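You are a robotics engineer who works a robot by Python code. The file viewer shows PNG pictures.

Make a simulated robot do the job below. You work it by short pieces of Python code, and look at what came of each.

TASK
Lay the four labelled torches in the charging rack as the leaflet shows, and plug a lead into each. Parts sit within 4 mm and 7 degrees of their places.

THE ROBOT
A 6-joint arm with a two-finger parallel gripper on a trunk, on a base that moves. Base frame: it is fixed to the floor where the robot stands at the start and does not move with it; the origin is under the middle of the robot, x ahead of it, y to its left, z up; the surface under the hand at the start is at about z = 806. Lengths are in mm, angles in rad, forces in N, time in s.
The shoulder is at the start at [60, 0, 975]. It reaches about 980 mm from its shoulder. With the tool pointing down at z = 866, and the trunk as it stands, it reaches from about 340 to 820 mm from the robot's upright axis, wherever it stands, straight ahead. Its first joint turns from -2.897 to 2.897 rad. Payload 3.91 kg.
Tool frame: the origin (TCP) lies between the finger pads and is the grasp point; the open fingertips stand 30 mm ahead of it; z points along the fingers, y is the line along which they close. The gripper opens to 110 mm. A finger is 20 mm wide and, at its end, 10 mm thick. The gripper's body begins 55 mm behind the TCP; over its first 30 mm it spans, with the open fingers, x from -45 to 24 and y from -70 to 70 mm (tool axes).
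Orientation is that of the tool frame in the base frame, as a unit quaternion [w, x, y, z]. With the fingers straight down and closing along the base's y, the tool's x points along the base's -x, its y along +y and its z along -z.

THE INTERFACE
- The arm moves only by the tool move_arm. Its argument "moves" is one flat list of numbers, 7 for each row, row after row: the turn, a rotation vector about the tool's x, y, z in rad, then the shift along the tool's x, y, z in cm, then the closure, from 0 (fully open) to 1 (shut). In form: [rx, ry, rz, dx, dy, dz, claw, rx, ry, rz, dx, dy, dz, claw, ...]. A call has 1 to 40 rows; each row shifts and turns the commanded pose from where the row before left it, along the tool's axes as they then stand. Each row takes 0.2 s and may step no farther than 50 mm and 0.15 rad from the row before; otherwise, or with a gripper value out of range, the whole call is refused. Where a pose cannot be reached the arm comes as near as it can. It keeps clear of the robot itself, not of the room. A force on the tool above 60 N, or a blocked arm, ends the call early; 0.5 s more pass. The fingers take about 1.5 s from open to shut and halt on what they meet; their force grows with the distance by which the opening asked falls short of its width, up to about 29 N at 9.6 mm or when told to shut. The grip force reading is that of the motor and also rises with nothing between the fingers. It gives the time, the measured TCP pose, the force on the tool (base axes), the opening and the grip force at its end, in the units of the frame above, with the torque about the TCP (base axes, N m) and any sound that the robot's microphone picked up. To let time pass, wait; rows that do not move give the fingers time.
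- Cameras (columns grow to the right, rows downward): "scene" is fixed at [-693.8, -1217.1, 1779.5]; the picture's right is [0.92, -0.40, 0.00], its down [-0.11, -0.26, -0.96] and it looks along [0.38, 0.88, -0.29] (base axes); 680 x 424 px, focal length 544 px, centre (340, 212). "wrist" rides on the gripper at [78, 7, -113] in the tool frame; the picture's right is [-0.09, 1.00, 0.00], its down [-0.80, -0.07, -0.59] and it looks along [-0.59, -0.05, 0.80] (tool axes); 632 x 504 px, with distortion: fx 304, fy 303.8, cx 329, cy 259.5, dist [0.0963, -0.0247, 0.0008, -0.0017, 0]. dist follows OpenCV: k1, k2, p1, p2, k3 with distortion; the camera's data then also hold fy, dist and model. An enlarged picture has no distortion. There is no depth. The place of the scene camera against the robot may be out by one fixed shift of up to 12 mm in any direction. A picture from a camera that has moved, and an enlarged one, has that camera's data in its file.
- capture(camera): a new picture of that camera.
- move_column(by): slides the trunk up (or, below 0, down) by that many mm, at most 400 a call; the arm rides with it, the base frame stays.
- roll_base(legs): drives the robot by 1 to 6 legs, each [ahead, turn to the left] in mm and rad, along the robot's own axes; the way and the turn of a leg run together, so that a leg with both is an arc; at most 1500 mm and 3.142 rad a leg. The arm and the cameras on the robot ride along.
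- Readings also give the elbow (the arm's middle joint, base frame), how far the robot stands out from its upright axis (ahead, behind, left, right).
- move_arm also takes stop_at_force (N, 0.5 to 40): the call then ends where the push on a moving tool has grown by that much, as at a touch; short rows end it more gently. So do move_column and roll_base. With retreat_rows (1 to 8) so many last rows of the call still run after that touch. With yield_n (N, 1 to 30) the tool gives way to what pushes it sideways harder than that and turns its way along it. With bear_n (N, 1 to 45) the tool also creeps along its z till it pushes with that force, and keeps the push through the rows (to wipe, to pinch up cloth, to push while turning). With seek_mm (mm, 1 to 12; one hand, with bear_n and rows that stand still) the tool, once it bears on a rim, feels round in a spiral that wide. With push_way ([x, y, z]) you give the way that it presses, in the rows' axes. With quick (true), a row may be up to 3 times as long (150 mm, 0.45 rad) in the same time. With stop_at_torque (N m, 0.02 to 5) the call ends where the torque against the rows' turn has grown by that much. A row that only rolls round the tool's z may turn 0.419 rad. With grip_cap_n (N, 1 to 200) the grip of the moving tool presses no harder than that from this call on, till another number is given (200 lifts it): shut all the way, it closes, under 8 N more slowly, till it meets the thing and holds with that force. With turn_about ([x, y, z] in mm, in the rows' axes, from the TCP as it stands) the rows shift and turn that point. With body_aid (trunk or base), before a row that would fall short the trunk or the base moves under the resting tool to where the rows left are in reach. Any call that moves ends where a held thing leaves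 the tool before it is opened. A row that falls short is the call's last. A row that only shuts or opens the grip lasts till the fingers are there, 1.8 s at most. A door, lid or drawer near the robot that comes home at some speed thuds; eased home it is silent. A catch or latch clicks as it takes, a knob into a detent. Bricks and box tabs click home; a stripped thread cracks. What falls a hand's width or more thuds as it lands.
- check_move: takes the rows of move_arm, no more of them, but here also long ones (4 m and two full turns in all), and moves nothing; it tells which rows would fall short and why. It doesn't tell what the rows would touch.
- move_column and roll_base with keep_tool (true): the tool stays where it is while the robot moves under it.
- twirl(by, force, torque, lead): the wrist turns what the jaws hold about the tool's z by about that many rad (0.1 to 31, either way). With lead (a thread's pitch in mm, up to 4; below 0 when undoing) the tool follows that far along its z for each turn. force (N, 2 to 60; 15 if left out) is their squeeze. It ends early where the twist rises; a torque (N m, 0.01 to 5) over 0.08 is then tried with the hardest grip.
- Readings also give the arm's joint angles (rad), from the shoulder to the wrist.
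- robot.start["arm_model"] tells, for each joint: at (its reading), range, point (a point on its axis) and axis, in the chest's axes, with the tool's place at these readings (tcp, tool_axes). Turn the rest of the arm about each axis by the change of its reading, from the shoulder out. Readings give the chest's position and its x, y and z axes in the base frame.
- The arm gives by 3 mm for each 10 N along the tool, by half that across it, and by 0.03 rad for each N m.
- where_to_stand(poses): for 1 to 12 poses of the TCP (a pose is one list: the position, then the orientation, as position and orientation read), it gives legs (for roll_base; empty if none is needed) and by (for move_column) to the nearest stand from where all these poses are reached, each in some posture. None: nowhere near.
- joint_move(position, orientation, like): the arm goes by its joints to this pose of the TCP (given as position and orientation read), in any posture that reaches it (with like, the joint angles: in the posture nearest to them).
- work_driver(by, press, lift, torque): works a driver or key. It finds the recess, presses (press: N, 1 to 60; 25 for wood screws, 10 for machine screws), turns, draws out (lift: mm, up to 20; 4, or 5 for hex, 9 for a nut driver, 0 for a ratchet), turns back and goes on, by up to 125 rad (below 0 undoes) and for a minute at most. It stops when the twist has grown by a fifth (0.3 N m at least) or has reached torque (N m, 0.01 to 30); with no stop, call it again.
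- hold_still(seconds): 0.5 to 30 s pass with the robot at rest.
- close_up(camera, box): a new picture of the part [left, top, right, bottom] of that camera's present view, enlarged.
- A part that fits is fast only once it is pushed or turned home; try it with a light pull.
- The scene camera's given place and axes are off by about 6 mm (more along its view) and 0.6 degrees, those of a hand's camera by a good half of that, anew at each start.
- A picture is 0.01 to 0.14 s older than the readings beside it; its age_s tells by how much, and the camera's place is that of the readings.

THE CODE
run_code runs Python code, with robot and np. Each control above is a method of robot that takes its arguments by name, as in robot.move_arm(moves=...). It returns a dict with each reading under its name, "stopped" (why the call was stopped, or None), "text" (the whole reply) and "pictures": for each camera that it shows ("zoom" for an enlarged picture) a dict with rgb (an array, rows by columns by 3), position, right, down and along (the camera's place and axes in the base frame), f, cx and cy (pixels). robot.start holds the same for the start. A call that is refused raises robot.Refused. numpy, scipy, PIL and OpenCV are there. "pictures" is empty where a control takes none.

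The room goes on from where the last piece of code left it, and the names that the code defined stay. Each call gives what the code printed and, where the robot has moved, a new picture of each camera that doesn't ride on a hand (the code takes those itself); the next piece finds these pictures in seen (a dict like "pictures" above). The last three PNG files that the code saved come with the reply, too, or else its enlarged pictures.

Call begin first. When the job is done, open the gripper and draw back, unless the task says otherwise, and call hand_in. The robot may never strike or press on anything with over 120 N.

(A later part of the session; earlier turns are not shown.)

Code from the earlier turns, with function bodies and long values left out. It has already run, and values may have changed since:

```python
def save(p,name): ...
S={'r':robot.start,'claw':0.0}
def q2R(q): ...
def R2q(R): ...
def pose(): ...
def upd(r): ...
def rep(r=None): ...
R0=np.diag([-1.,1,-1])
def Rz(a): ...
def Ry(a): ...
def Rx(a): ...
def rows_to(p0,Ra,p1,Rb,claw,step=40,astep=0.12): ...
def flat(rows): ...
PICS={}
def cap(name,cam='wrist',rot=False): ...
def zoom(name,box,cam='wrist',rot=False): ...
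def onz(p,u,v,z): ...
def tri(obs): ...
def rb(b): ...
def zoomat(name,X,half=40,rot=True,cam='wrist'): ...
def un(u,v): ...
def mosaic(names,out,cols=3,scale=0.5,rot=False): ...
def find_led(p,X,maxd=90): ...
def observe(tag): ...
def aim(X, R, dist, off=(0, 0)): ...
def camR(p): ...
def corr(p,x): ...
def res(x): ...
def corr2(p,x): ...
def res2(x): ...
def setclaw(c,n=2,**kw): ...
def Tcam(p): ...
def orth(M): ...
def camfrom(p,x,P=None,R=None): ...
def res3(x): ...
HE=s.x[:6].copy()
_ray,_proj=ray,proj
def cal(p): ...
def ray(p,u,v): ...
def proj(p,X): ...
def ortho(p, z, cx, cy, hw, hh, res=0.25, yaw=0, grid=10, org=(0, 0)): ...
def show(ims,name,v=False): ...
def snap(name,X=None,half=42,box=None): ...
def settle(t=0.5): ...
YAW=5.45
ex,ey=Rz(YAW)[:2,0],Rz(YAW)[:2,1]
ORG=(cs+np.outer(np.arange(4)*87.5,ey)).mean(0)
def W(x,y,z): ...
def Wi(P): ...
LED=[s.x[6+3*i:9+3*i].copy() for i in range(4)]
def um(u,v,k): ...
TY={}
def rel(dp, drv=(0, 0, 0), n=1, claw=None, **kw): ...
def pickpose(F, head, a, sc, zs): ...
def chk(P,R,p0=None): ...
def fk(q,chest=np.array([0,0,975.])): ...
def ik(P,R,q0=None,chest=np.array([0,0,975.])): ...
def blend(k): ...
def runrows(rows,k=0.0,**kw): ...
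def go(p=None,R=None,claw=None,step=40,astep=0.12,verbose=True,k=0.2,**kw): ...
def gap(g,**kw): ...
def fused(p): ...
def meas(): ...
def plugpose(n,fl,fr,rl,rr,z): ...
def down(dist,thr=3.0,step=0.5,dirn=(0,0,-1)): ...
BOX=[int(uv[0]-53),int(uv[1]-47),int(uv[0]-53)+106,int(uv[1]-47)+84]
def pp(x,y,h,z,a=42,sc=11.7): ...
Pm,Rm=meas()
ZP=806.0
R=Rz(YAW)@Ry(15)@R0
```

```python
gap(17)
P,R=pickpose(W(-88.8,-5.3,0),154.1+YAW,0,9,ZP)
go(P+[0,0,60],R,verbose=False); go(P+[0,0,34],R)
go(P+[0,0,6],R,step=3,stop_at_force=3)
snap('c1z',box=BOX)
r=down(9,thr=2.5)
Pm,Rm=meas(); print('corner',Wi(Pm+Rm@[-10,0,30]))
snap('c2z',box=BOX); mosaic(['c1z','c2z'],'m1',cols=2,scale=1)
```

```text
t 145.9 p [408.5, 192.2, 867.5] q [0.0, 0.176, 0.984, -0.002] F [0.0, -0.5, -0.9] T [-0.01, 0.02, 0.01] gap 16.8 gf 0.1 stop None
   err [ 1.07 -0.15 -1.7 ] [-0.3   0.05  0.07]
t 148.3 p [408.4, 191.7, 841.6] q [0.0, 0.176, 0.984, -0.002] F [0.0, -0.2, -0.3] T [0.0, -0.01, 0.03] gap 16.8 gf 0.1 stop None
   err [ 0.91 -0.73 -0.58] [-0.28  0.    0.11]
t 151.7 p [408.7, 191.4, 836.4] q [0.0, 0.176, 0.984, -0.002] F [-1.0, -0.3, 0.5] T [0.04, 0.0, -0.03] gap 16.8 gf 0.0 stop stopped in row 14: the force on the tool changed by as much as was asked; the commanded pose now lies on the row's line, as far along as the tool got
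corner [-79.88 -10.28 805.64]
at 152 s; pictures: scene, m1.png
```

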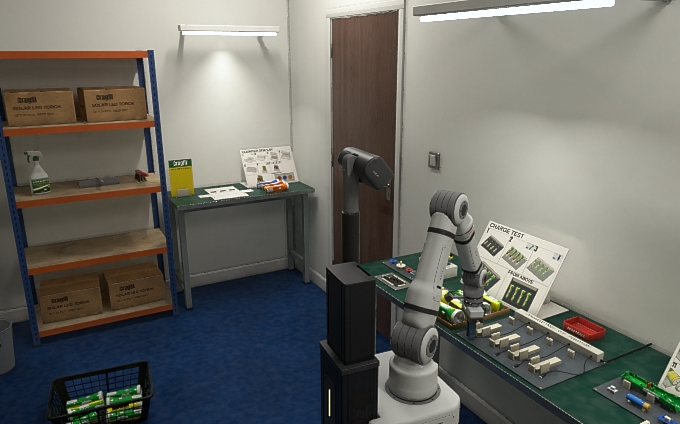

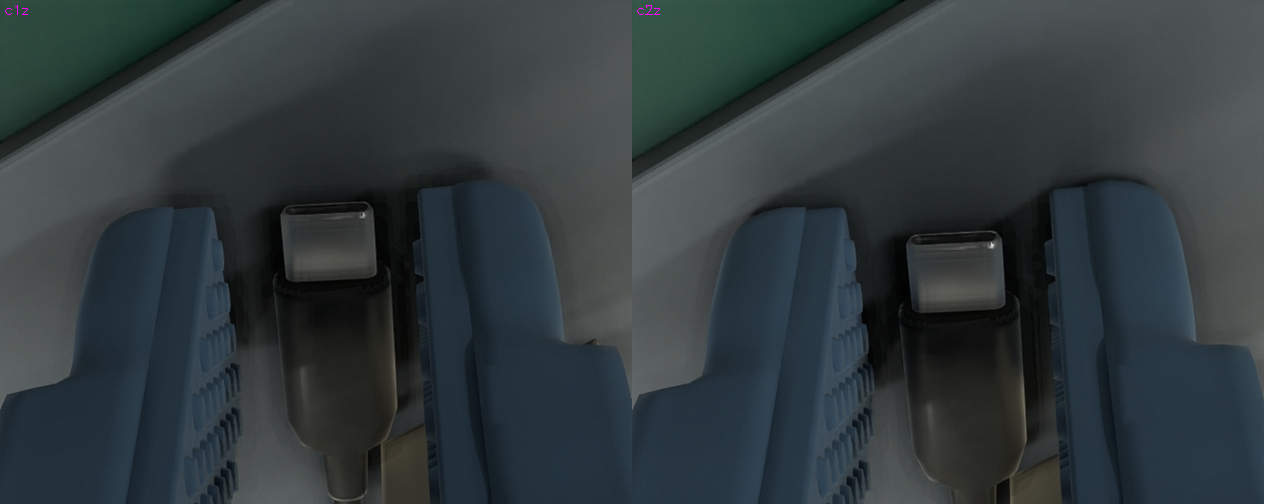

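```python
setclaw(1.0); rep()
for x,y,h,z in [(-88.8,-5.3,154.1,812),(-93,-20,165,813),(-95,-43.75,180,812)]:
    r=go(*pp(x,y,h,z,a=0,sc=9),step=6,astep=0.08,verbose=False); rep()
    if r['stopped']: break
r=down(9,thr=2.5)
snap('c3z',box=BOX)
gap(18); go(S['CP']+[0,0,70],step=20,verbose=False); settle(); snap('c4')
P,R=pickpose(W(-61.3,-299.3,0),186.9+YAW,0,7,ZP)
go(P+[0,0,70],R,verbose=False); gap(16); go(P+[0,0,36],R); settle()
snap('c5z',W(-55,-298,810),half=60)
mosaic(['c3z','c4'],'m1',cols=2,scale=1)
show([ortho('c5z',810,-55,-295,30,30,res=0.1,yaw=YAW,org=ORG,grid=5)],'m2')
```

```text
t 152.4 p [408.8, 191.5, 836.4] q [0.001, 0.176, 0.984, -0.002] F [0.6, 0.2, 0.7] T [-0.01, -0.03, 0.01] gap 9.6 gf 29.1 stop None
t 153.3 p [407.0, 190.6, 843.0] q [0.002, 0.177, 0.984, 0.002] F [0.5, 0.0, -1.1] T [-0.03, -0.02, -0.01] gap 9.6 gf 28.9 stop None
t 154.3 p [405.2, 176.8, 842.9] q [0.0, 0.086, 0.996, -0.001] F [-0.4, -0.1, 0.3] T [-0.01, -0.01, -0.01] gap 9.6 gf 29.4 stop None
t 155.6 p [404.3, 152.8, 844.2] q [-0.002, -0.045, 0.999, -0.001] F [0.9, -0.1, 0.3] T [0.01, -0.01, -0.03] gap 9.6 gf 28.7 stop None
t 159.1 p [405.3, 154.4, 835.5] q [-0.002, -0.044, 0.999, 0.0] F [0.0, -0.4, 0.8] T [0.0, 0.02, 0.0] gap 9.6 gf 28.7 stop stopped in row 15: the force on the tool changed by as much as was asked; the commanded pose now lies on the row's line, as far along as the tool got
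t 165.6 p [460.1, -99.0, 871.2] q [0.001, -0.107, 0.994, 0.004] F [0.3, 0.2, 1.2] T [-0.03, 0.01, 0.0] gap 15.7 gf 0.0 stop None
   err [ 0.46  0.29 -1.8 ] [ 0.36 -0.09  0.04]
at 166 s; pictures: scene, m1.png, m2.png
```

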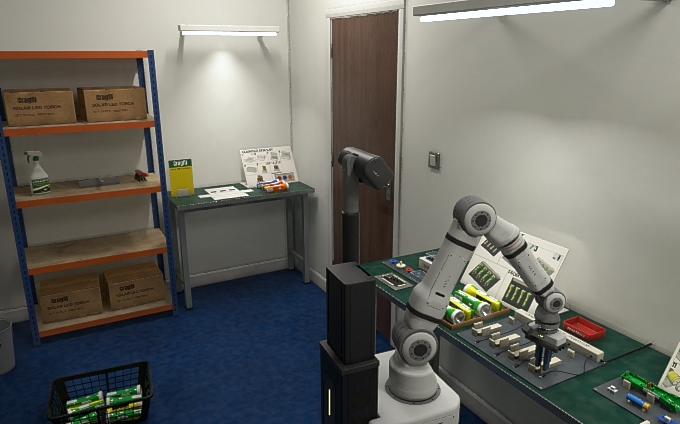

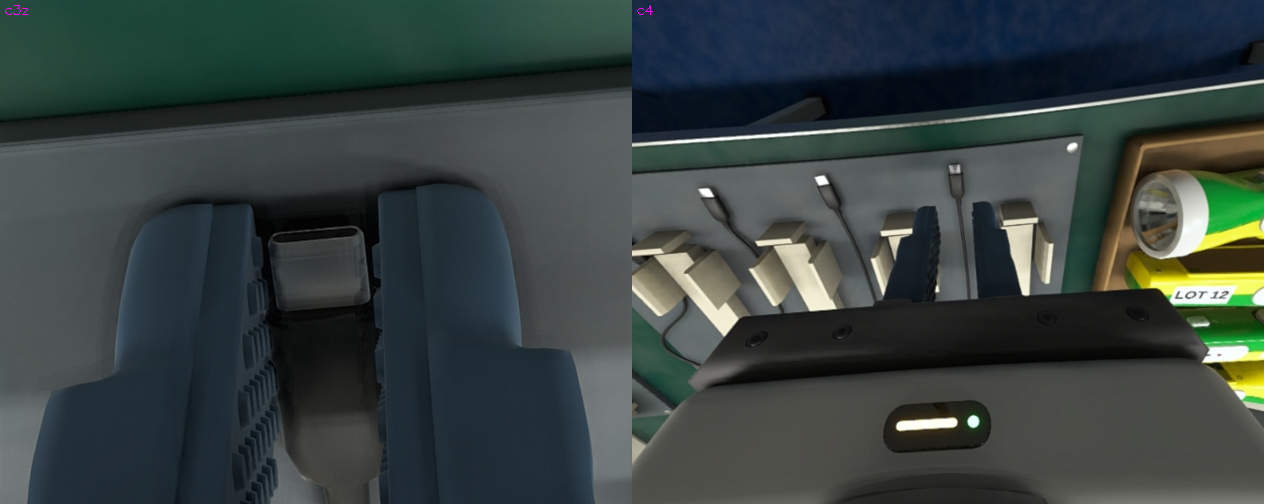

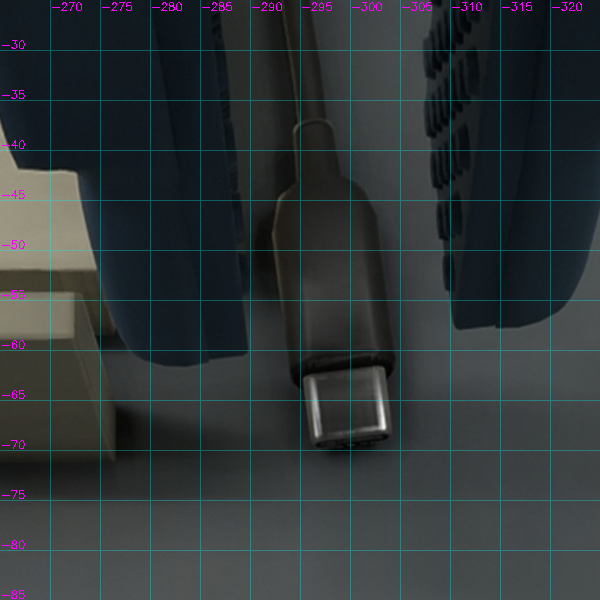

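```python
P,R=pickpose(W(-61.3,-299.8,0),186.9+YAW,0,7.5,ZP)
r=go(P+[0,0,6],R,step=2,stop_at_force=3)
snap('c1z',box=BOX)
if not r['stopped']: r=down(9,thr=2.5)
Pm,Rm=meas(); print('corner',Wi(Pm+Rm@[-10,0,30]))
snap('c2z',box=BOX); mosaic(['c1z','c2z'],'m1',cols=2,scale=1)
```

```text
t 169.6 p [460.0, -99.2, 842.8] q [0.001, -0.107, 0.994, 0.004] F [0.4, 0.1, -0.3] T [0.03, 0.01, -0.01] gap 15.7 gf 0.0 stop None
   err [-0.07  0.78  0.15] [ 0.4  -0.06  0.04]
t 172.8 p [462.6, -99.4, 836.1] q [0.001, -0.107, 0.994, 0.004] F [-0.4, 0.0, 0.4] T [-0.03, 0.01, -0.01] gap 15.7 gf 0.0 stop stopped in row 14: the force on the tool changed by as much as was asked; the commanded pose now lies on the row's line, as far along as the tool got
corner [ -52.76 -298.26  806.02]
at 173 s; pictures: scene, m1.png
```

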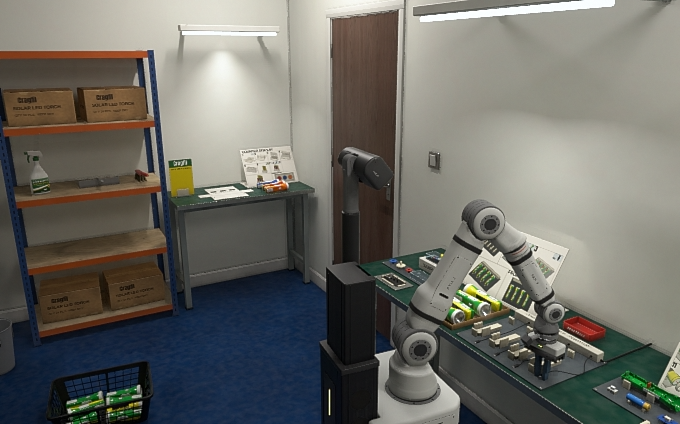

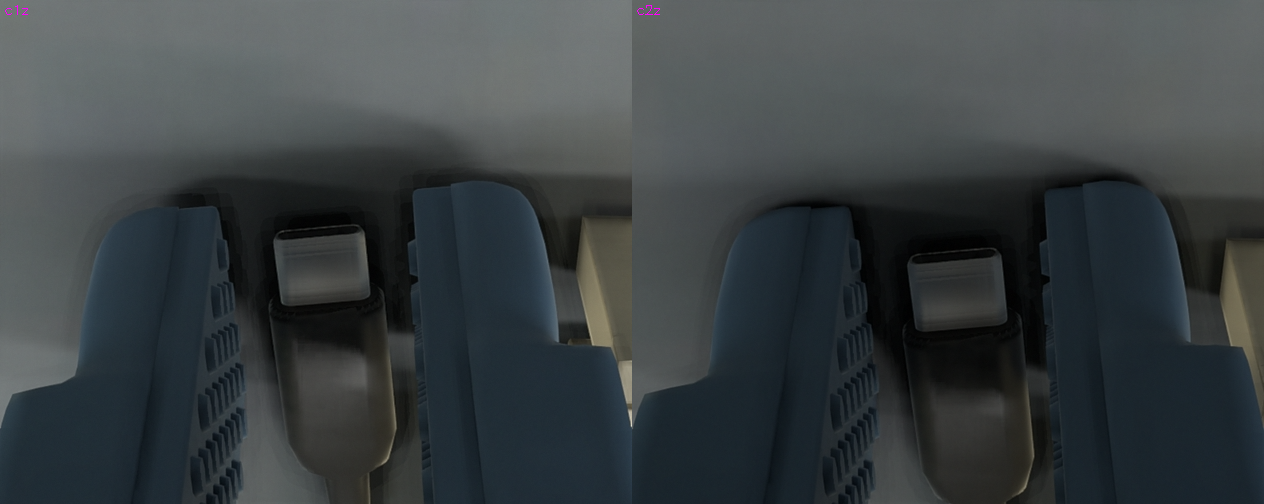

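```python
setclaw(1.0); rep()
for x,y,h,z in [(-62,-300,186.9,811),(-75,-308,185,813),(-93,-312,182,812)]:
    r=go(*pp(x,y,h,z,a=0,sc=8),step=6,astep=0.08,verbose=False); rep()
    if r['stopped']: break
r=down(9,thr=2.5)
gap(18); go(S['CP']+[0,0,70],step=20,verbose=False)
R=Rz(YAW)@Ry(18)@R0
go(aim(W(20,-150,810),R,370,(0,0)),R,claw=0,verbose=False); settle(); snap('b5'); snap('b5z',box=[120,0,540,300])
mosaic(['b5z'],'m1',cols=1,scale=1.5,rot=True)
```

```text
t 173.6 p [462.7, -99.5, 836.1] q [0.0, -0.108, 0.994, 0.002] F [0.0, 0.0, 0.2] T [-0.04, -0.03, 0.03] gap 9.7 gf 28.8 stop None
t 174.0 p [460.1, -99.0, 842.0] q [0.003, -0.109, 0.994, -0.003] F [-1.3, -0.6, -0.4] T [-0.01, 0.0, 0.02] gap 9.7 gf 28.9 stop None
t 175.0 p [448.5, -108.1, 844.0] q [-0.001, -0.093, 0.996, -0.002] F [0.1, -0.4, -0.3] T [-0.02, 0.01, 0.02] gap 9.7 gf 29.0 stop None
t 176.2 p [430.9, -113.5, 841.4] q [0.001, -0.066, 0.998, -0.002] F [0.1, 0.5, -0.7] T [0.02, -0.02, 0.01] gap 9.7 gf 28.8 stop None
t 180.1 p [431.2, -113.6, 836.2] q [0.001, -0.066, 0.998, -0.002] F [-1.4, -0.6, 1.4] T [0.01, -0.02, 0.03] gap 9.7 gf 29.2 stop stopped in row 17: the force on the tool changed by as much as was asked; the commanded pose now lies on the row's line, as far along as the tool got
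at 184 s; pictures: scene, m1.png
```

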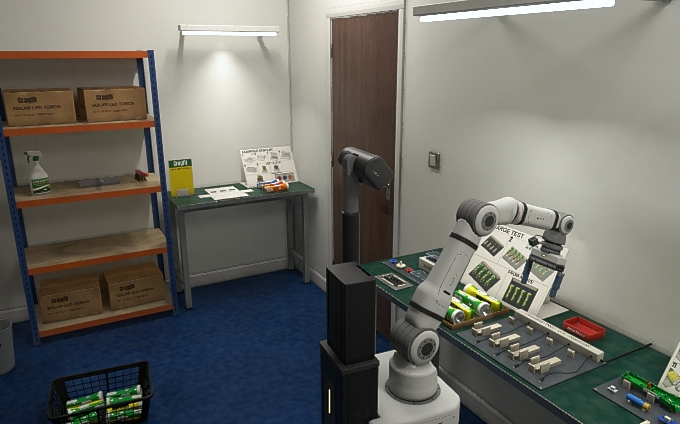

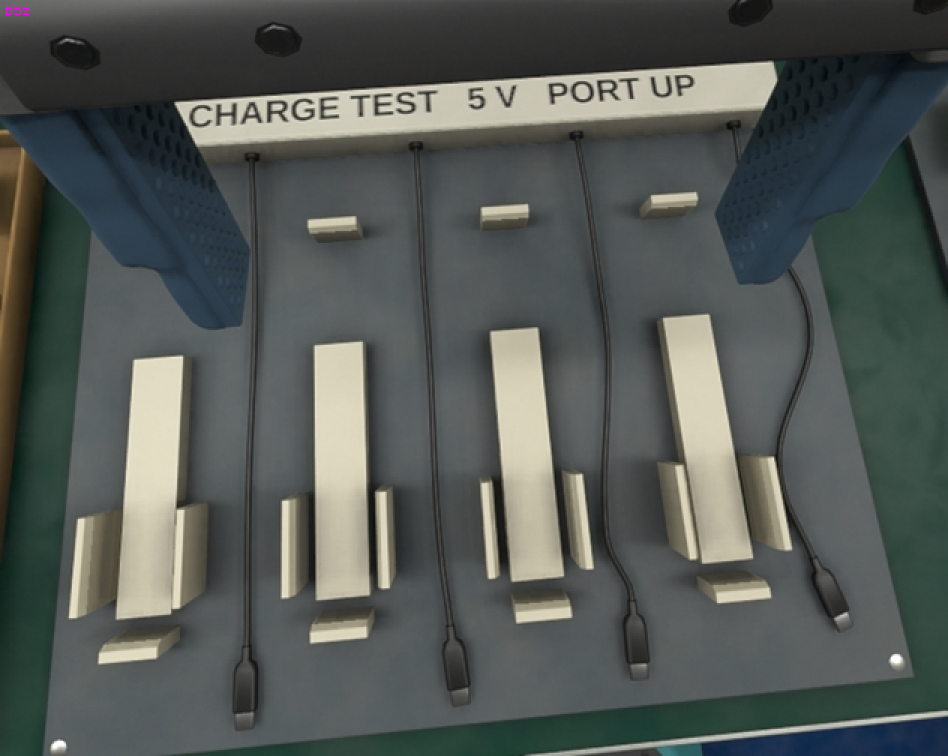

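```python
TILT=4.2
def torchgrasp(k):
    R=Rz(TY[k])@Ry(-TILT)@R0
    # LED in the tool frame: 15 mm toward the head, 0.85 toward green, 0.5 above the TCP
    return LED[k]-R@np.array([-16,-0.85,-0.5]),R
P,R=torchgrasp(0)
go(np.r_[P[:2],1010],R,claw=1-48/110,verbose=False)
go(P+[0,0,55],R); settle()
p=snap('d1z',LED[0]); b=find_led(p,LED[0]); print(b, onz('d1z',b[0],b[1],852.3)-LED[0]); snap('d1')
r=go(P,R,step=5,stop_at_force=5); settle()
snap('d2'); mosaic(['d1','d2'],'m1',cols=2,scale=1)
```

```text
t 188.7 p [417.8, 380.0, 906.8] q [0.028, 0.662, 0.748, -0.025] F [1.1, -0.3, 0.2] T [0.02, 0.0, 0.03] gap 47.3 gf 0.1 stop None
   err [ 1.41 -0.86  0.08] [-0.05 -0.06 -0.01]
(319.5400641025641, 246.04583333333332, np.float64(8.44456599756669), np.float64(0.7999105931428336)) [ 0.23  0.96 -0.05]
t 192.1 p [417.1, 380.8, 850.9] q [0.027, 0.662, 0.749, -0.024] F [-0.1, 0.4, 0.5] T [0.01, -0.01, -0.01] gap 47.3 gf 0.1 stop None
   err [ 1.18  0.27 -0.38] [-0.06 -0.01  0.05]
at 193 s; pictures: scene, m1.png
```

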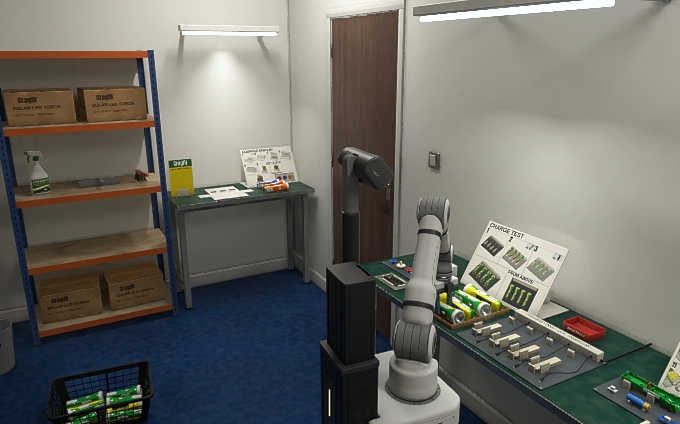

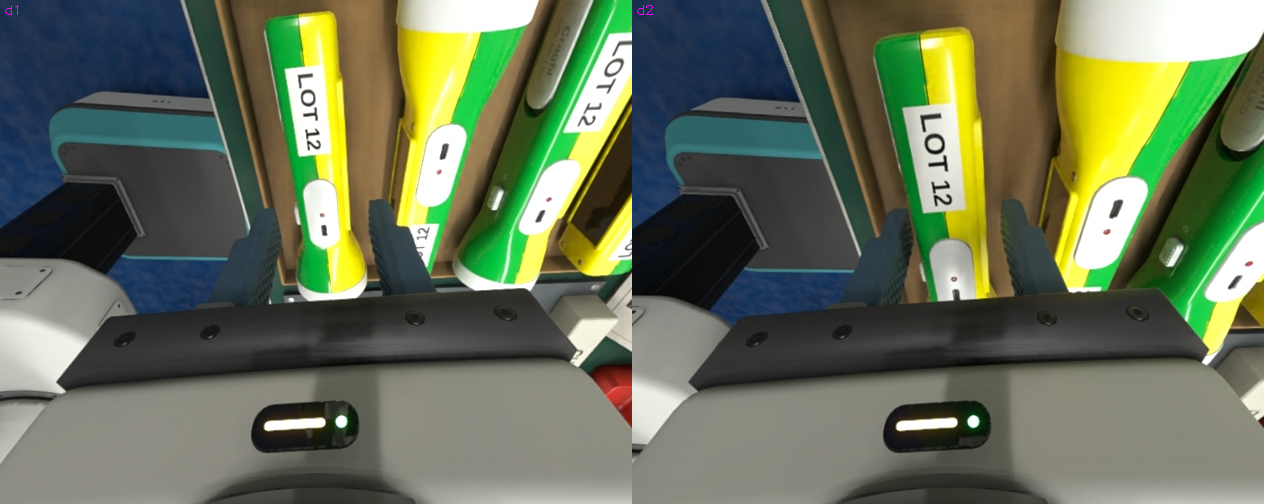

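```python
def intool(n,u,v,axis,val):
    p=PICS[n]; q=camfrom({k:x for k,x in p.items() if k!='rgb'},HE,np.zeros(3),np.eye(3))
    o,d=_ray(q,u,v); return o+d*(val-o[axis])/d[axis]
def projtool(n,X):
    p=PICS[n]; q=camfrom({k:x for k,x in p.items() if k!='rgb'},HE,np.zeros(3),np.eye(3)); return _proj(q,np.array(X,float))
LBOX=[270,225,376,309]
def ledtool(n):
    p=snap(n,box=LBOX); P,R=fused(p); b=find_led(p,P+R@np.array([-16,-0.85,-0.5]),maxd=150)
    return intool(n,b[0],b[1],2,-0.5) if b else None
print(ledtool('e0'))
setclaw(1.0); rep(); print(ledtool('e1'))
go(S['CP']+[0,0,10],step=4,verbose=False); go(S['CP']+[0,0,90],step=20); settle(1); rep(); print(ledtool('e2')); snap('e3')
mosaic(['e2','e3'],'m1',cols=2,scale=1)
```

```text
[-15.65  -2.22  -0.5 ]
t 193.3 p [417.3, 381.1, 850.8] q [0.027, 0.662, 0.749, -0.024] F [0.0, 0.2, 0.6] T [-0.03, -0.03, 0.0] gap 33.6 gf 29.4 stop None
[-16.06  -0.28  -0.5 ]
t 195.8 p [417.1, 381.4, 950.1] q [0.027, 0.662, 0.749, -0.024] F [1.4, 0.8, -1.1] T [-0.04, 0.01, -0.01] gap 33.6 gf 28.9 stop None
   err [ 0.44  0.71 -0.24] [0.   0.04 0.04]
t 196.8 p [417.0, 381.4, 949.6] q [0.027, 0.662, 0.748, -0.024] F [1.0, 0.0, -1.1] T [0.02, 0.0, 0.0] gap 33.6 gf 29.5 stop None
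[-16.06  -0.27  -0.5 ]
at 197 s; pictures: scene, m1.png
```

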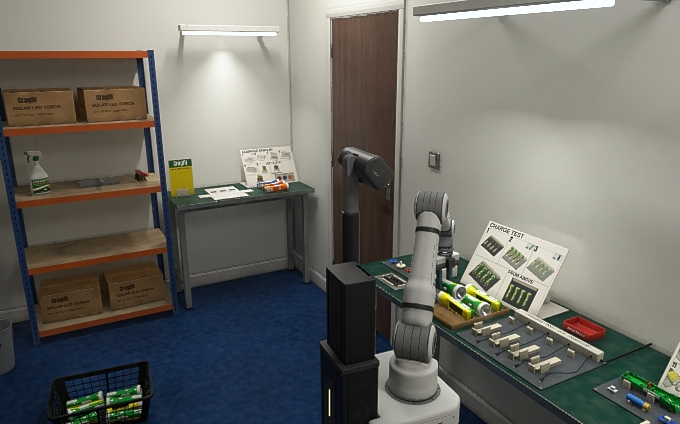

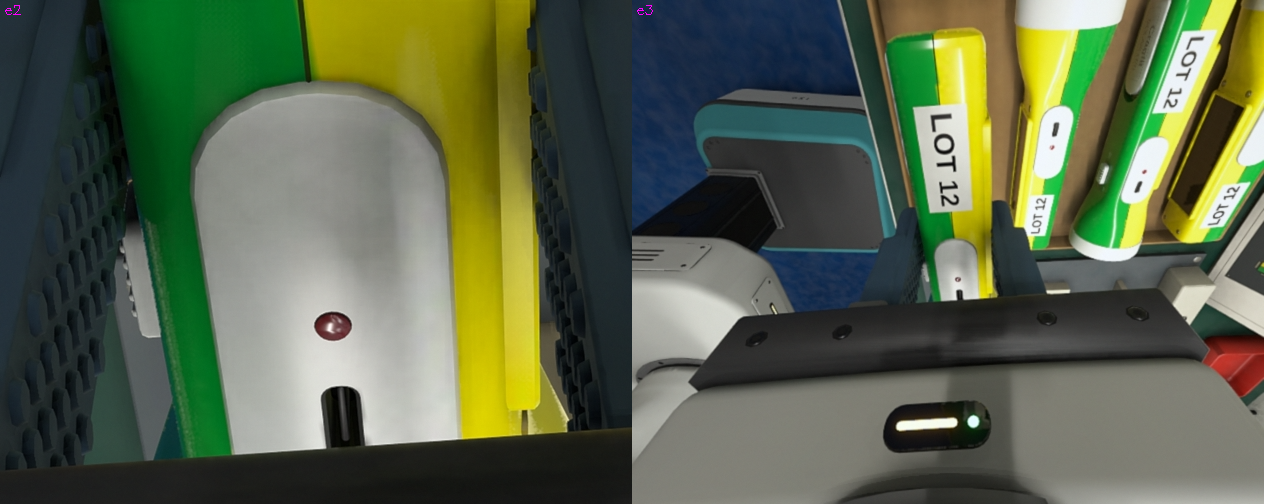

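```python
RK=Rz(YAW)@R0
def hover(c,led):
    P=W(34.4,-87.5*c-0.2,853)-RK@led
    go(np.r_[W(0,-20,0)[:2],960],RK,verbose=False,step=30,astep=0.1)
    go(np.r_[P[:2],960],RK,verbose=False,step=30)
    go(P+[0,0,45],RK,step=15,verbose=False)
    go(P+[0,0,24],RK,step=5,stop_at_force=4); settle()
    return P
def railcheck(c,tag):
    snap(tag); snap(tag+'z',box=[190,10,430,202])
    p=PICS[tag+'z']; P,R=fused(p); print('tcp',Wi(P),'yaw',np.degrees(np.arctan2(-R[1,0],-R[0,0])))
    zt=P[2]-1.5
    show([ortho(tag+'z',837,-40,-87.5*c,35,40,res=0.125,yaw=YAW,org=ORG,grid=5),ortho(tag+'z',zt,-40,-87.5*c,35,40,res=0.125,yaw=YAW,org=ORG,grid=5)],'m2')
PT=hover(3,np.array([-16.06,-0.27,-0.5]))
railcheck(3,'h4')
zoomat('s1',W(20,-262,860),35,rot=False,cam='scene')
```

```text
t 205.5 p [539.1, -54.0, 877.3] q [0.001, -0.046, 0.999, -0.001] F [-0.4, -0.3, -1.0] T [0.05, 0.04, -0.01] gap 33.6 gf 28.9 stop None
   err [-0.79  0.26  0.24] [-0.1  -0.1  -0.23]
tcp [  17.55 -262.1   876.74] yaw 5.224183265567718
at 206 s; pictures: scene, m2.png, s1.png
```

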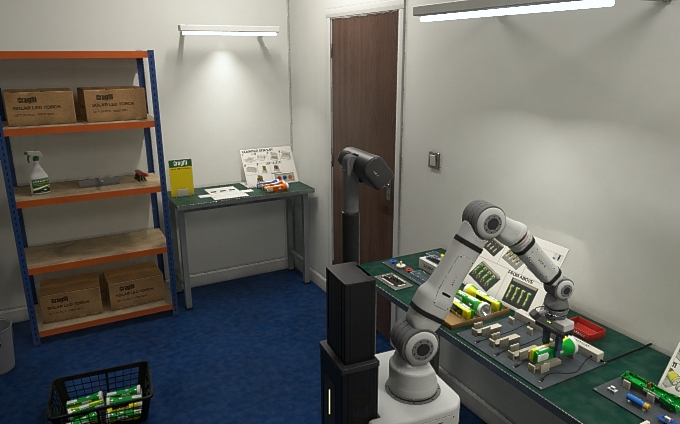

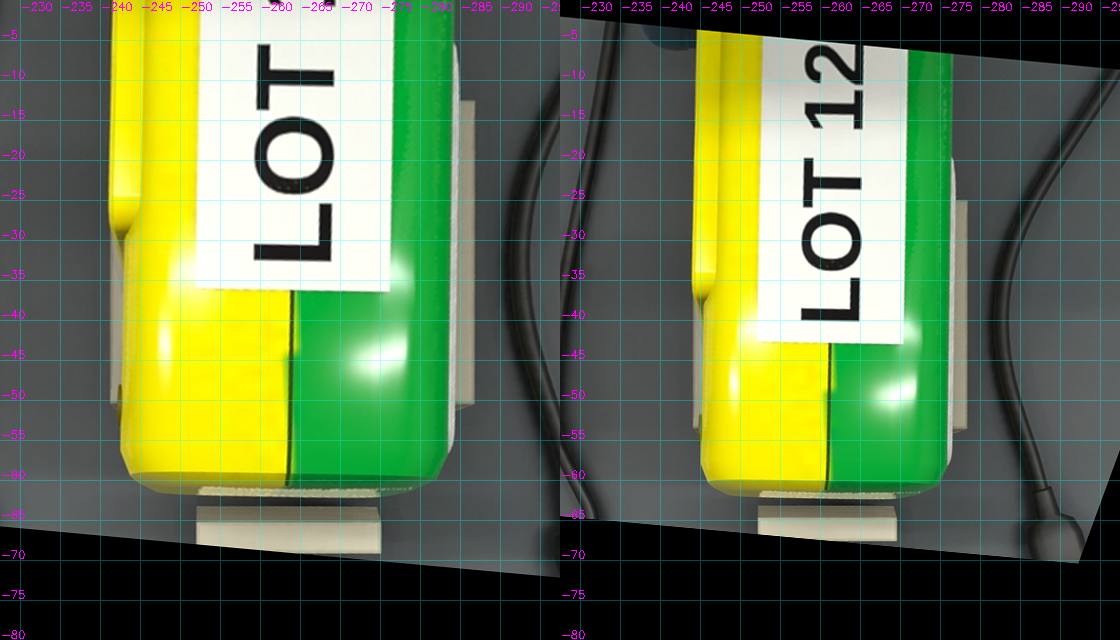

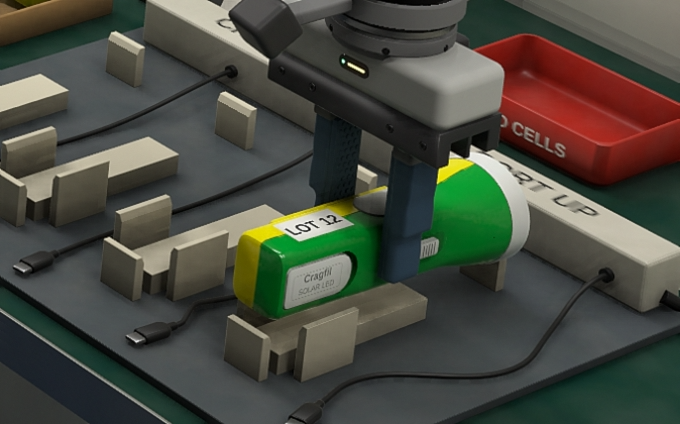

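```python
def nudge(dx=0,dy=0,dz=0,yaw=0,**kw):
    return go(S['CP']+np.r_[dx*ex+dy*ey,dz],Rz(yaw)@S['CR'],verbose=False,k=0,**kw)
nudge(1.2,-1.0,0,0.9); nudge(dz=-5,step=2,stop_at_force=3); settle(); railcheck(3,'h4')
r=down(24,thr=4,step=1); print(Wi(meas()[0]))
snap('h5z',box=[190,10,430,202]); mosaic(['h5z'],'m1',cols=1,scale=1,rot=True)
zoomat('s1',W(20,-262,840),35,rot=False,cam='scene')
```

```text
tcp [  19.07 -263.39  871.69] yaw 6.229123877976784
t 211.5 p [539.5, -55.4, 862.4] q [-0.001, -0.054, 0.999, -0.001] F [-1.2, 0.4, 0.8] T [0.02, -0.02, 0.01] gap 33.6 gf 28.7 stop stopped in row 12: the force on the tool changed by as much as was asked; the commanded pose now lies on the row's line, as far along as the tool got
[  18.46 -263.25  861.78]
at 212 s; pictures: scene, m2.png, m1.png, s1.png
```

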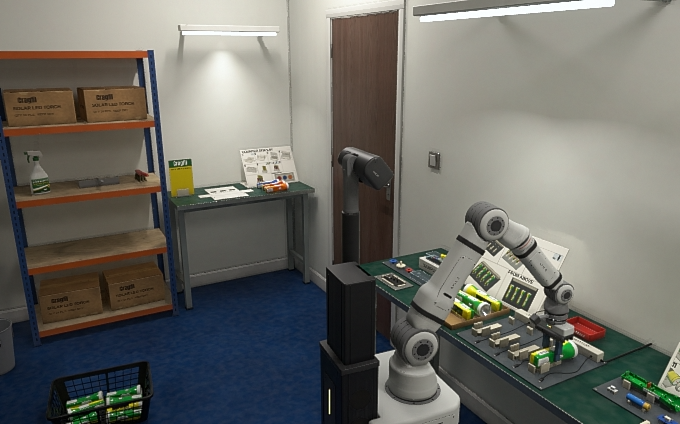

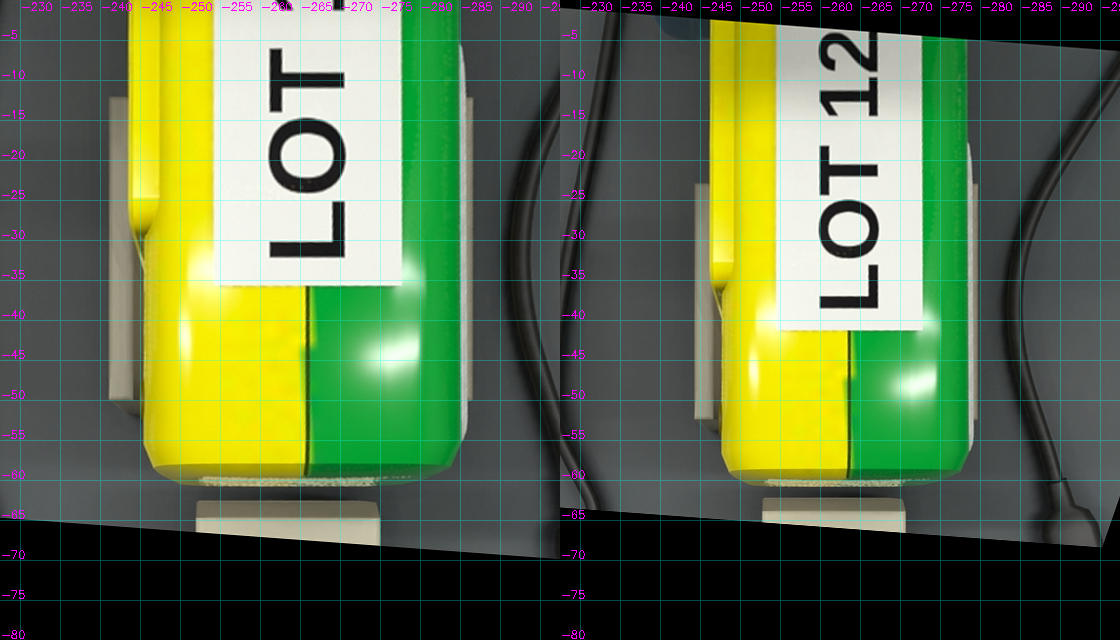

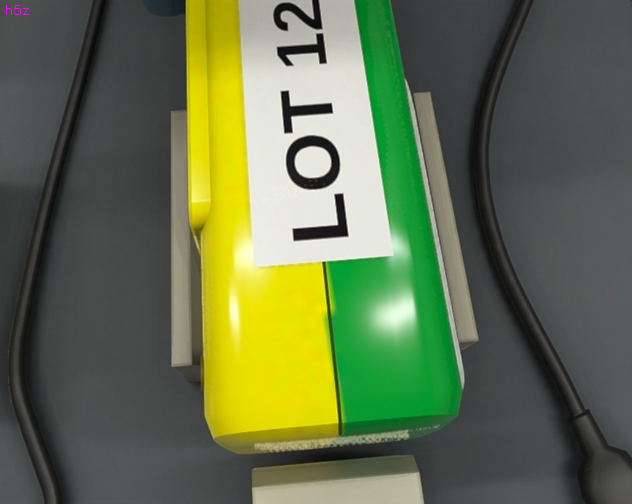

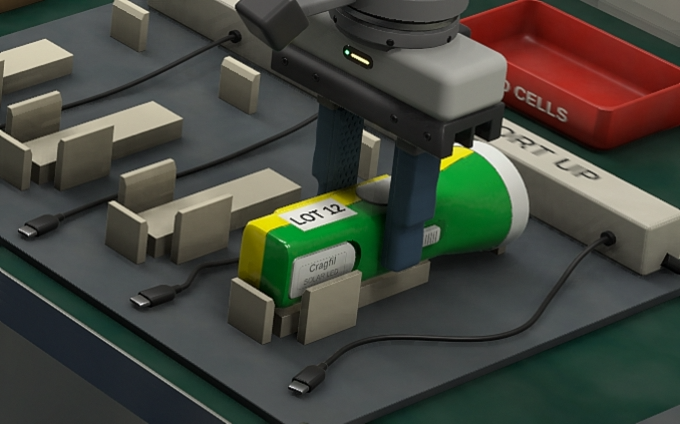

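```python
def ft(t=1.0):
    r=settle(t); F=np.array(r['ft_force']);T=np.array(r['ft_torque'])*1000
    return np.array([F[:2]@ex,F[:2]@ey,F[2]]),np.array([T[:2]@ex,T[:2]@ey,T[2]])
print(ft())
nudge(dz=-2,step=1); print(ft(),Wi(meas()[0]))
nudge(dz=-1,step=1); print(ft(),Wi(meas()[0]))
print(ledtool('e4'))
nudge(dz=3,step=1); print(ft())
```

```text
(array([-3.27,  0.51,  0.3 ]), array([ 1.9 , 19.91, 30.  ]))
(array([-3.63,  0.95,  5.3 ]), array([ 27.02, -32.71,  30.  ])) [  18.4  -263.72  861.81]
(array([-4.4 ,  1.22,  5.3 ]), array([ 27.02, -32.71,   0.  ])) [  18.38 -263.73  861.79]
None
(array([-0.19,  0.12,  0.4 ]), array([ 18.96, -11.85, -40.  ]))
at 217 s; pictures: scene, 553_zoom.png
```

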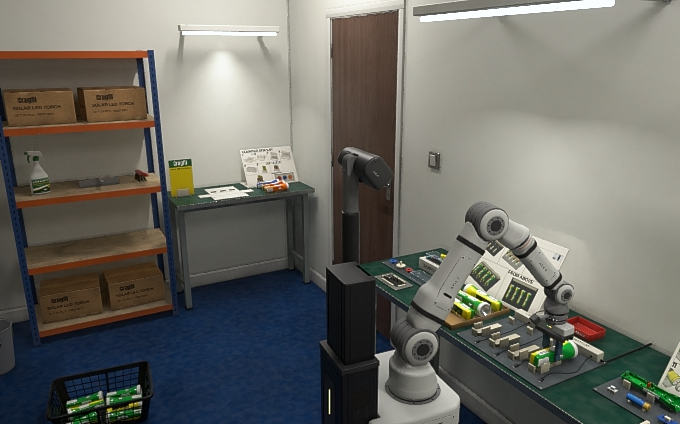

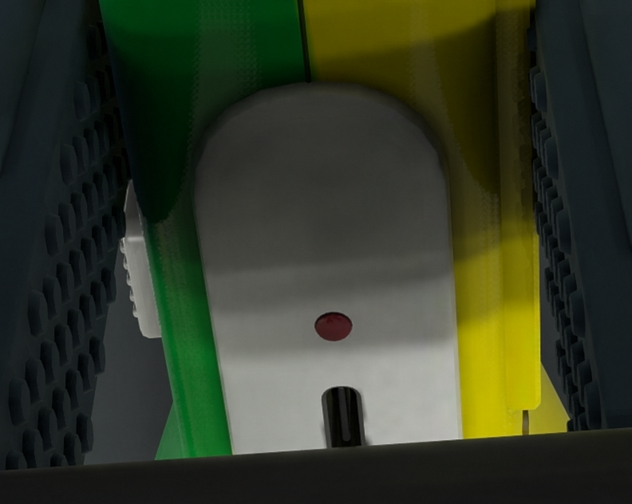

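```python
RL=Rz(YAW+0.9)@Ry(-1.2)@R0
go(W(18.8,-263.3,864),RL,step=2,verbose=False)
r=down(6,thr=2.5); print(Wi(meas()[0]),ft())
gap(48); settle()
go(S['CP']+[0,0,60],step=10,verbose=False,stop_at_force=6)
R=Rz(YAW)@Ry(18)@R0
go(aim(W(25,-262.5,850),R,290,(0,0)),R,claw=0,verbose=False); settle(); snap('v4',W(25,-262.5,850),half=110)
p=snap('v4l',W(34.4,-262.5,861)); b=find_led(p,W(34.4,-262.5,861)); print(b and Wi(onz('v4l',b[0],b[1],861)))
show([ortho('v4',837,25,-262.5,45,105,res=0.25,yaw=YAW,org=ORG),ortho('v4',859,25,-262.5,45,105,res=0.25,yaw=YAW,org=ORG)],'m2')
zoomat('s1',W(20,-262,840),35,rot=False,cam='scene')
```

```text
t 219.2 p [539.0, -55.0, 863.1] q [0.006, -0.057, 0.998, 0.0] F [-0.5, -0.2, -1.6] T [-0.02, 0.04, 0.03] gap 33.6 gf 29.4 stop stopped in row 4: the force on the tool changed by as much as was asked; the commanded pose now lies on the row's line, as far along as the tool got
[  17.91 -263.09  862.31] (array([-3.8 , -0.84, -1.6 ]), array([-47.38, 135.11,   0.  ]))
[  33.77 -262.58  861.  ]
at 226 s; pictures: scene, m2.png, s1.png
```

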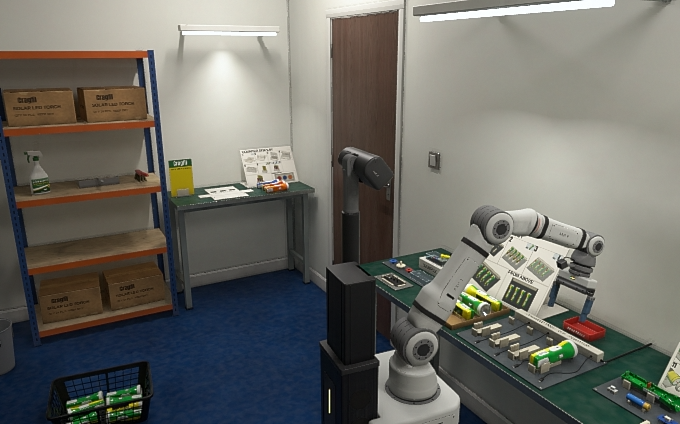

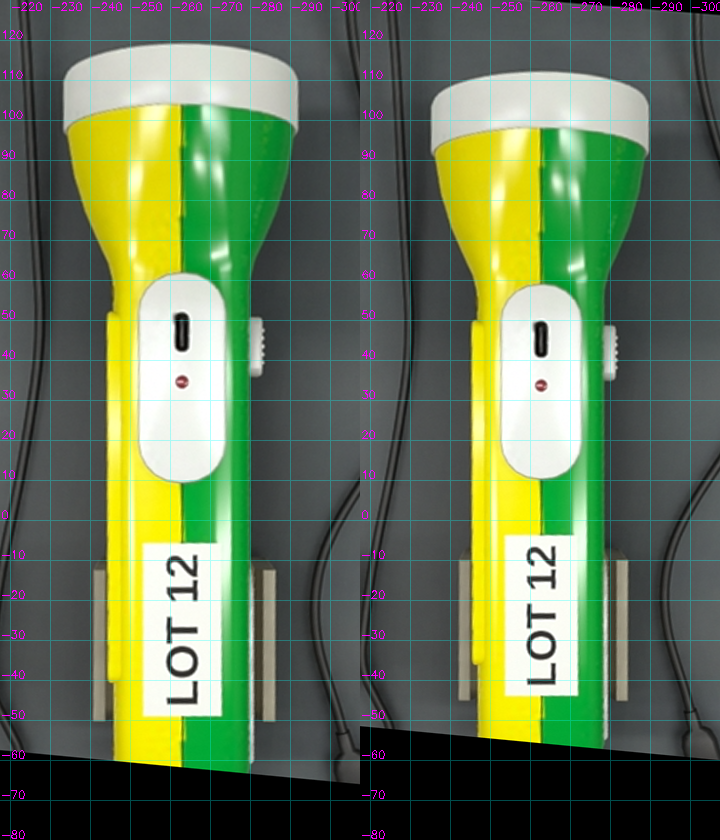

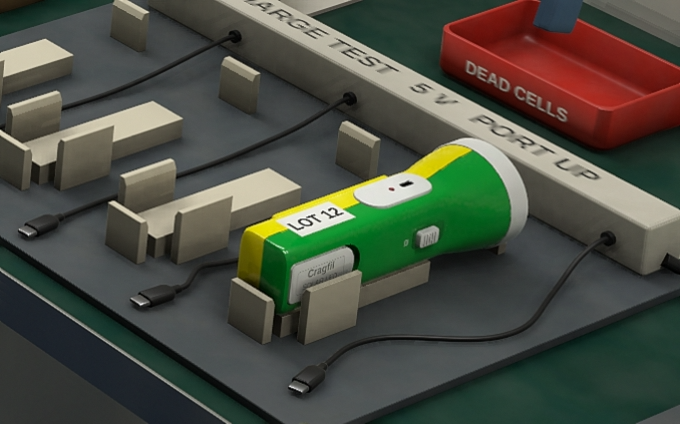

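```python
R=Rz(YAW+90)@Ry(-40)@R0
P=aim(W(25,-262.5,835),R,300,(0,0)); print(P,Wi(P),P+R@[100,0,-126])
go(P+[0,0,60],R,verbose=False); go(P,R,verbose=False); settle()
snap('v5',W(25,-262.5,835),half=100)
p=snap('v5l',W(34.4,-262.5,861)); b2=find_led(p,W(34.4,-262.5,861)); 
if b2: X,e=tri([('v4l',b[0],b[1]),('v5l',b2[0],b2[1])]); print(Wi(X),e)
mosaic(['v5'],'m1',cols=1,scale=2,rot=True)
```

```text
[ 564.98 -174.44  957.55] [  32.   -384.53  957.55] [ 579.95 -331.32  989.79]
at 231 s; pictures: scene, m1.png
```

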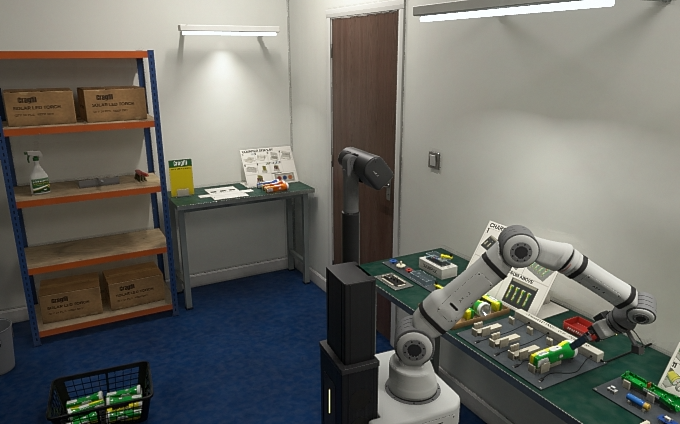

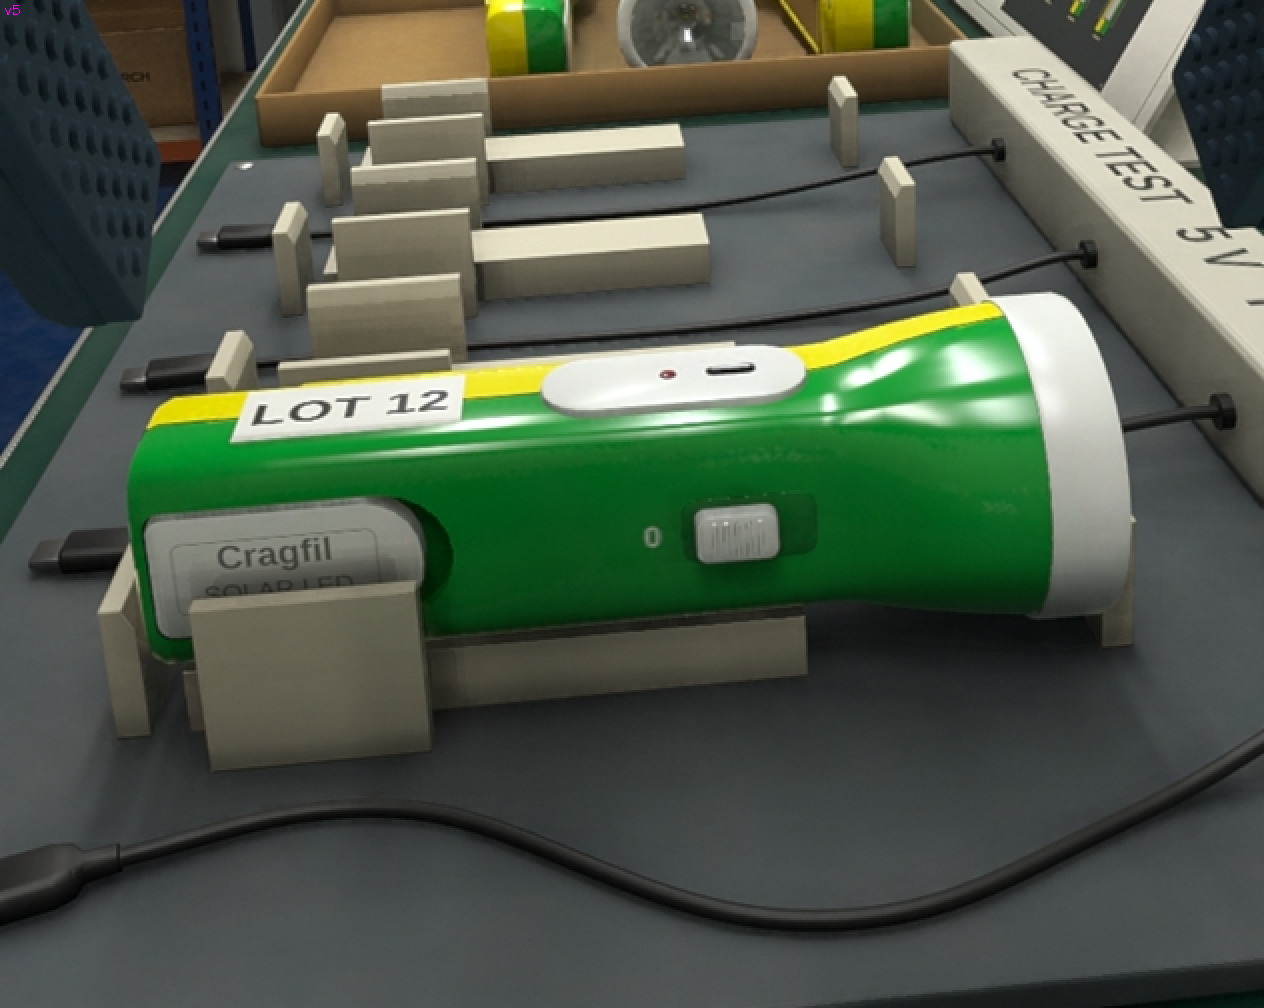

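```python
def m2(u,v): return 631-(u-0.5)/2,503-(v-0.5)/2
for (x,y),uv in [((33.9,-262.6),(668,374)),((-43.8,-271.8),(231,442)),((-3.7,-271.8),(463,421)),((-43.8,-253.5),(249,393)),((-3.7,-253.5),(465,375))]:
    X,e=tri([('v4',*proj('v4',W(x,y,859))[0]),('v5',*m2(*uv))]); print(Wi(X),e)
TILT=3.0
def approach_torch(k):
    P,R=torchgrasp(k)
    go(np.r_[S['CP'][:2],max(S['CP'][2],1000)],verbose=False)
    go(W(0,0,1010),RK,claw=1-47/110,verbose=False)
    go(np.r_[P[:2],980],R,verbose=False)
    go(P+[0,0,55],R,verbose=False); settle()
    p=snap('d1z',LED[k]); b=find_led(p,LED[k]); print('led err',b and onz('d1z',b[0],b[1],852.3)-LED[k]); snap('d1')
    r=go(P,R,step=5,stop_at_force=5); settle()
    snap('d2'); mosaic(['d1','d2'],'m1',cols=2,scale=1); print(ledtool('e0'))
approach_torch(1)
```

```text
[  33.73 -262.58  861.19] [0.08 0.08]
[ -43.59 -271.76  859.92] [0. 0.]
[  -3.41 -271.74  860.2 ] [0.18 0.18]
[ -43.77 -253.53  859.73] [0.13 0.13]
[  -3.76 -253.52  859.76] [0.12 0.12]
led err [-0.17 -1.44 -0.05]
t 242.3 p [482.9, 379.3, 850.2] q [-0.019, 0.726, -0.687, -0.019] F [0.2, 1.0, 0.0] T [0.04, -0.01, -0.02] gap 46.7 gf 0.0 stop None
   err [ 0.44  0.06 -1.25] [ 0.08 -0.1  -0.08]
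[-15.52  -0.55  -0.5 ]
at 243 s; pictures: scene, m1.png
```

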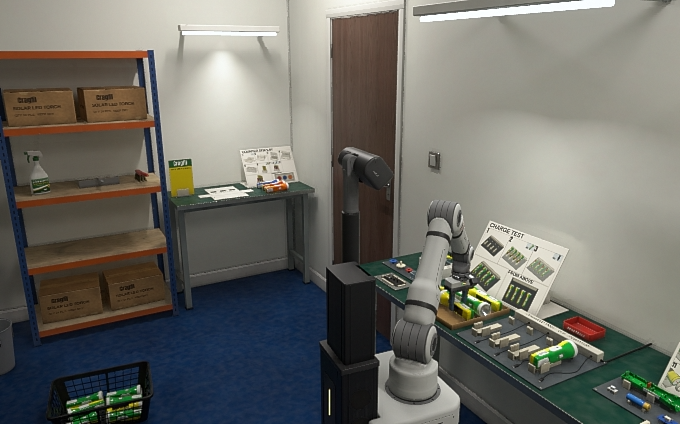

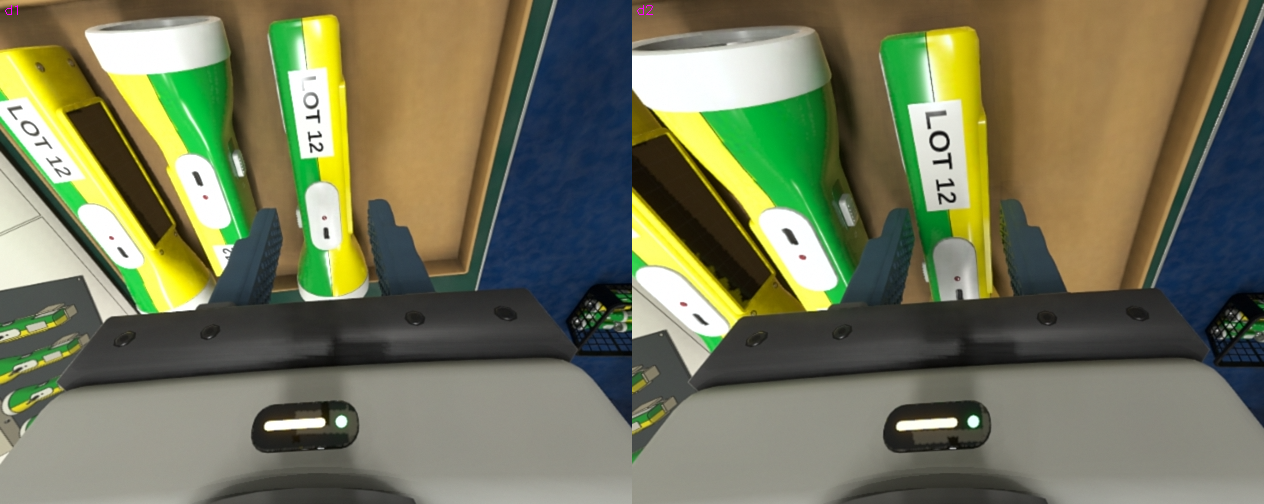

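```python
RK2=Rz(YAW+0.9)@R0
def carry(c,k):
    zl=meas()[0][2]-852.3+0.8   # LED height in tool frame (z down)
    setclaw(1.0); rep()
    go(S['CP']+[0,0,10],step=4,verbose=False); go(S['CP']+[0,0,100],step=20,verbose=False); settle(); rep()
    p=snap('e2',box=LBOX); P,R=fused(p); b=find_led(p,P+R@np.array([-16,-0.85,-0.5]),maxd=150)
    led=intool('e2',b[0],b[1],2,zl) if b else np.array([-15,-0.3,zl]); print('led',led,b)
    P=W(34.3,-87.5*c-0.4,861.2)-RK2@led
    go(np.r_[W(0,0,0)[:2],965],RK2,verbose=False,step=30,astep=0.1)
    go(np.r_[P[:2],965],RK2,verbose=False,step=30)
    go(P+[0,0,40],RK2,step=15,verbose=False)
    go(P+[0,0,23],RK2,step=5,stop_at_force=4); settle()
    railcheck(c,'h4'); return P
PT=carry(2,1)
```

```text
t 243.8 p [482.6, 378.9, 852.0] q [-0.019, 0.726, -0.687, -0.019] F [-0.1, 0.2, 0.6] T [0.0, -0.01, 0.0] gap 33.1 gf 29.2 stop None
t 246.9 p [482.3, 380.0, 961.5] q [-0.018, 0.726, -0.688, -0.019] F [0.6, 0.3, -0.8] T [-0.04, 0.01, 0.01] gap 33.1 gf 29.0 stop None
led [-14.2    0.15  -1.65] (335.71253071253074, 318.04176904176904, np.float64(13.2780163006972), np.float64(0.5708161168783983))
t 255.1 p [534.5, 31.6, 884.0] q [-0.002, -0.055, 0.998, -0.001] F [0.0, -0.2, -1.4] T [-0.03, -0.01, 0.02] gap 33.1 gf 29.7 stop None
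   err [ 0.7  -0.89  0.41] [-0.1   0.11 -0.05]
tcp [  20.77 -176.69  883.06] yaw 6.2966483792846075
at 256 s; pictures: scene, m2.png
```

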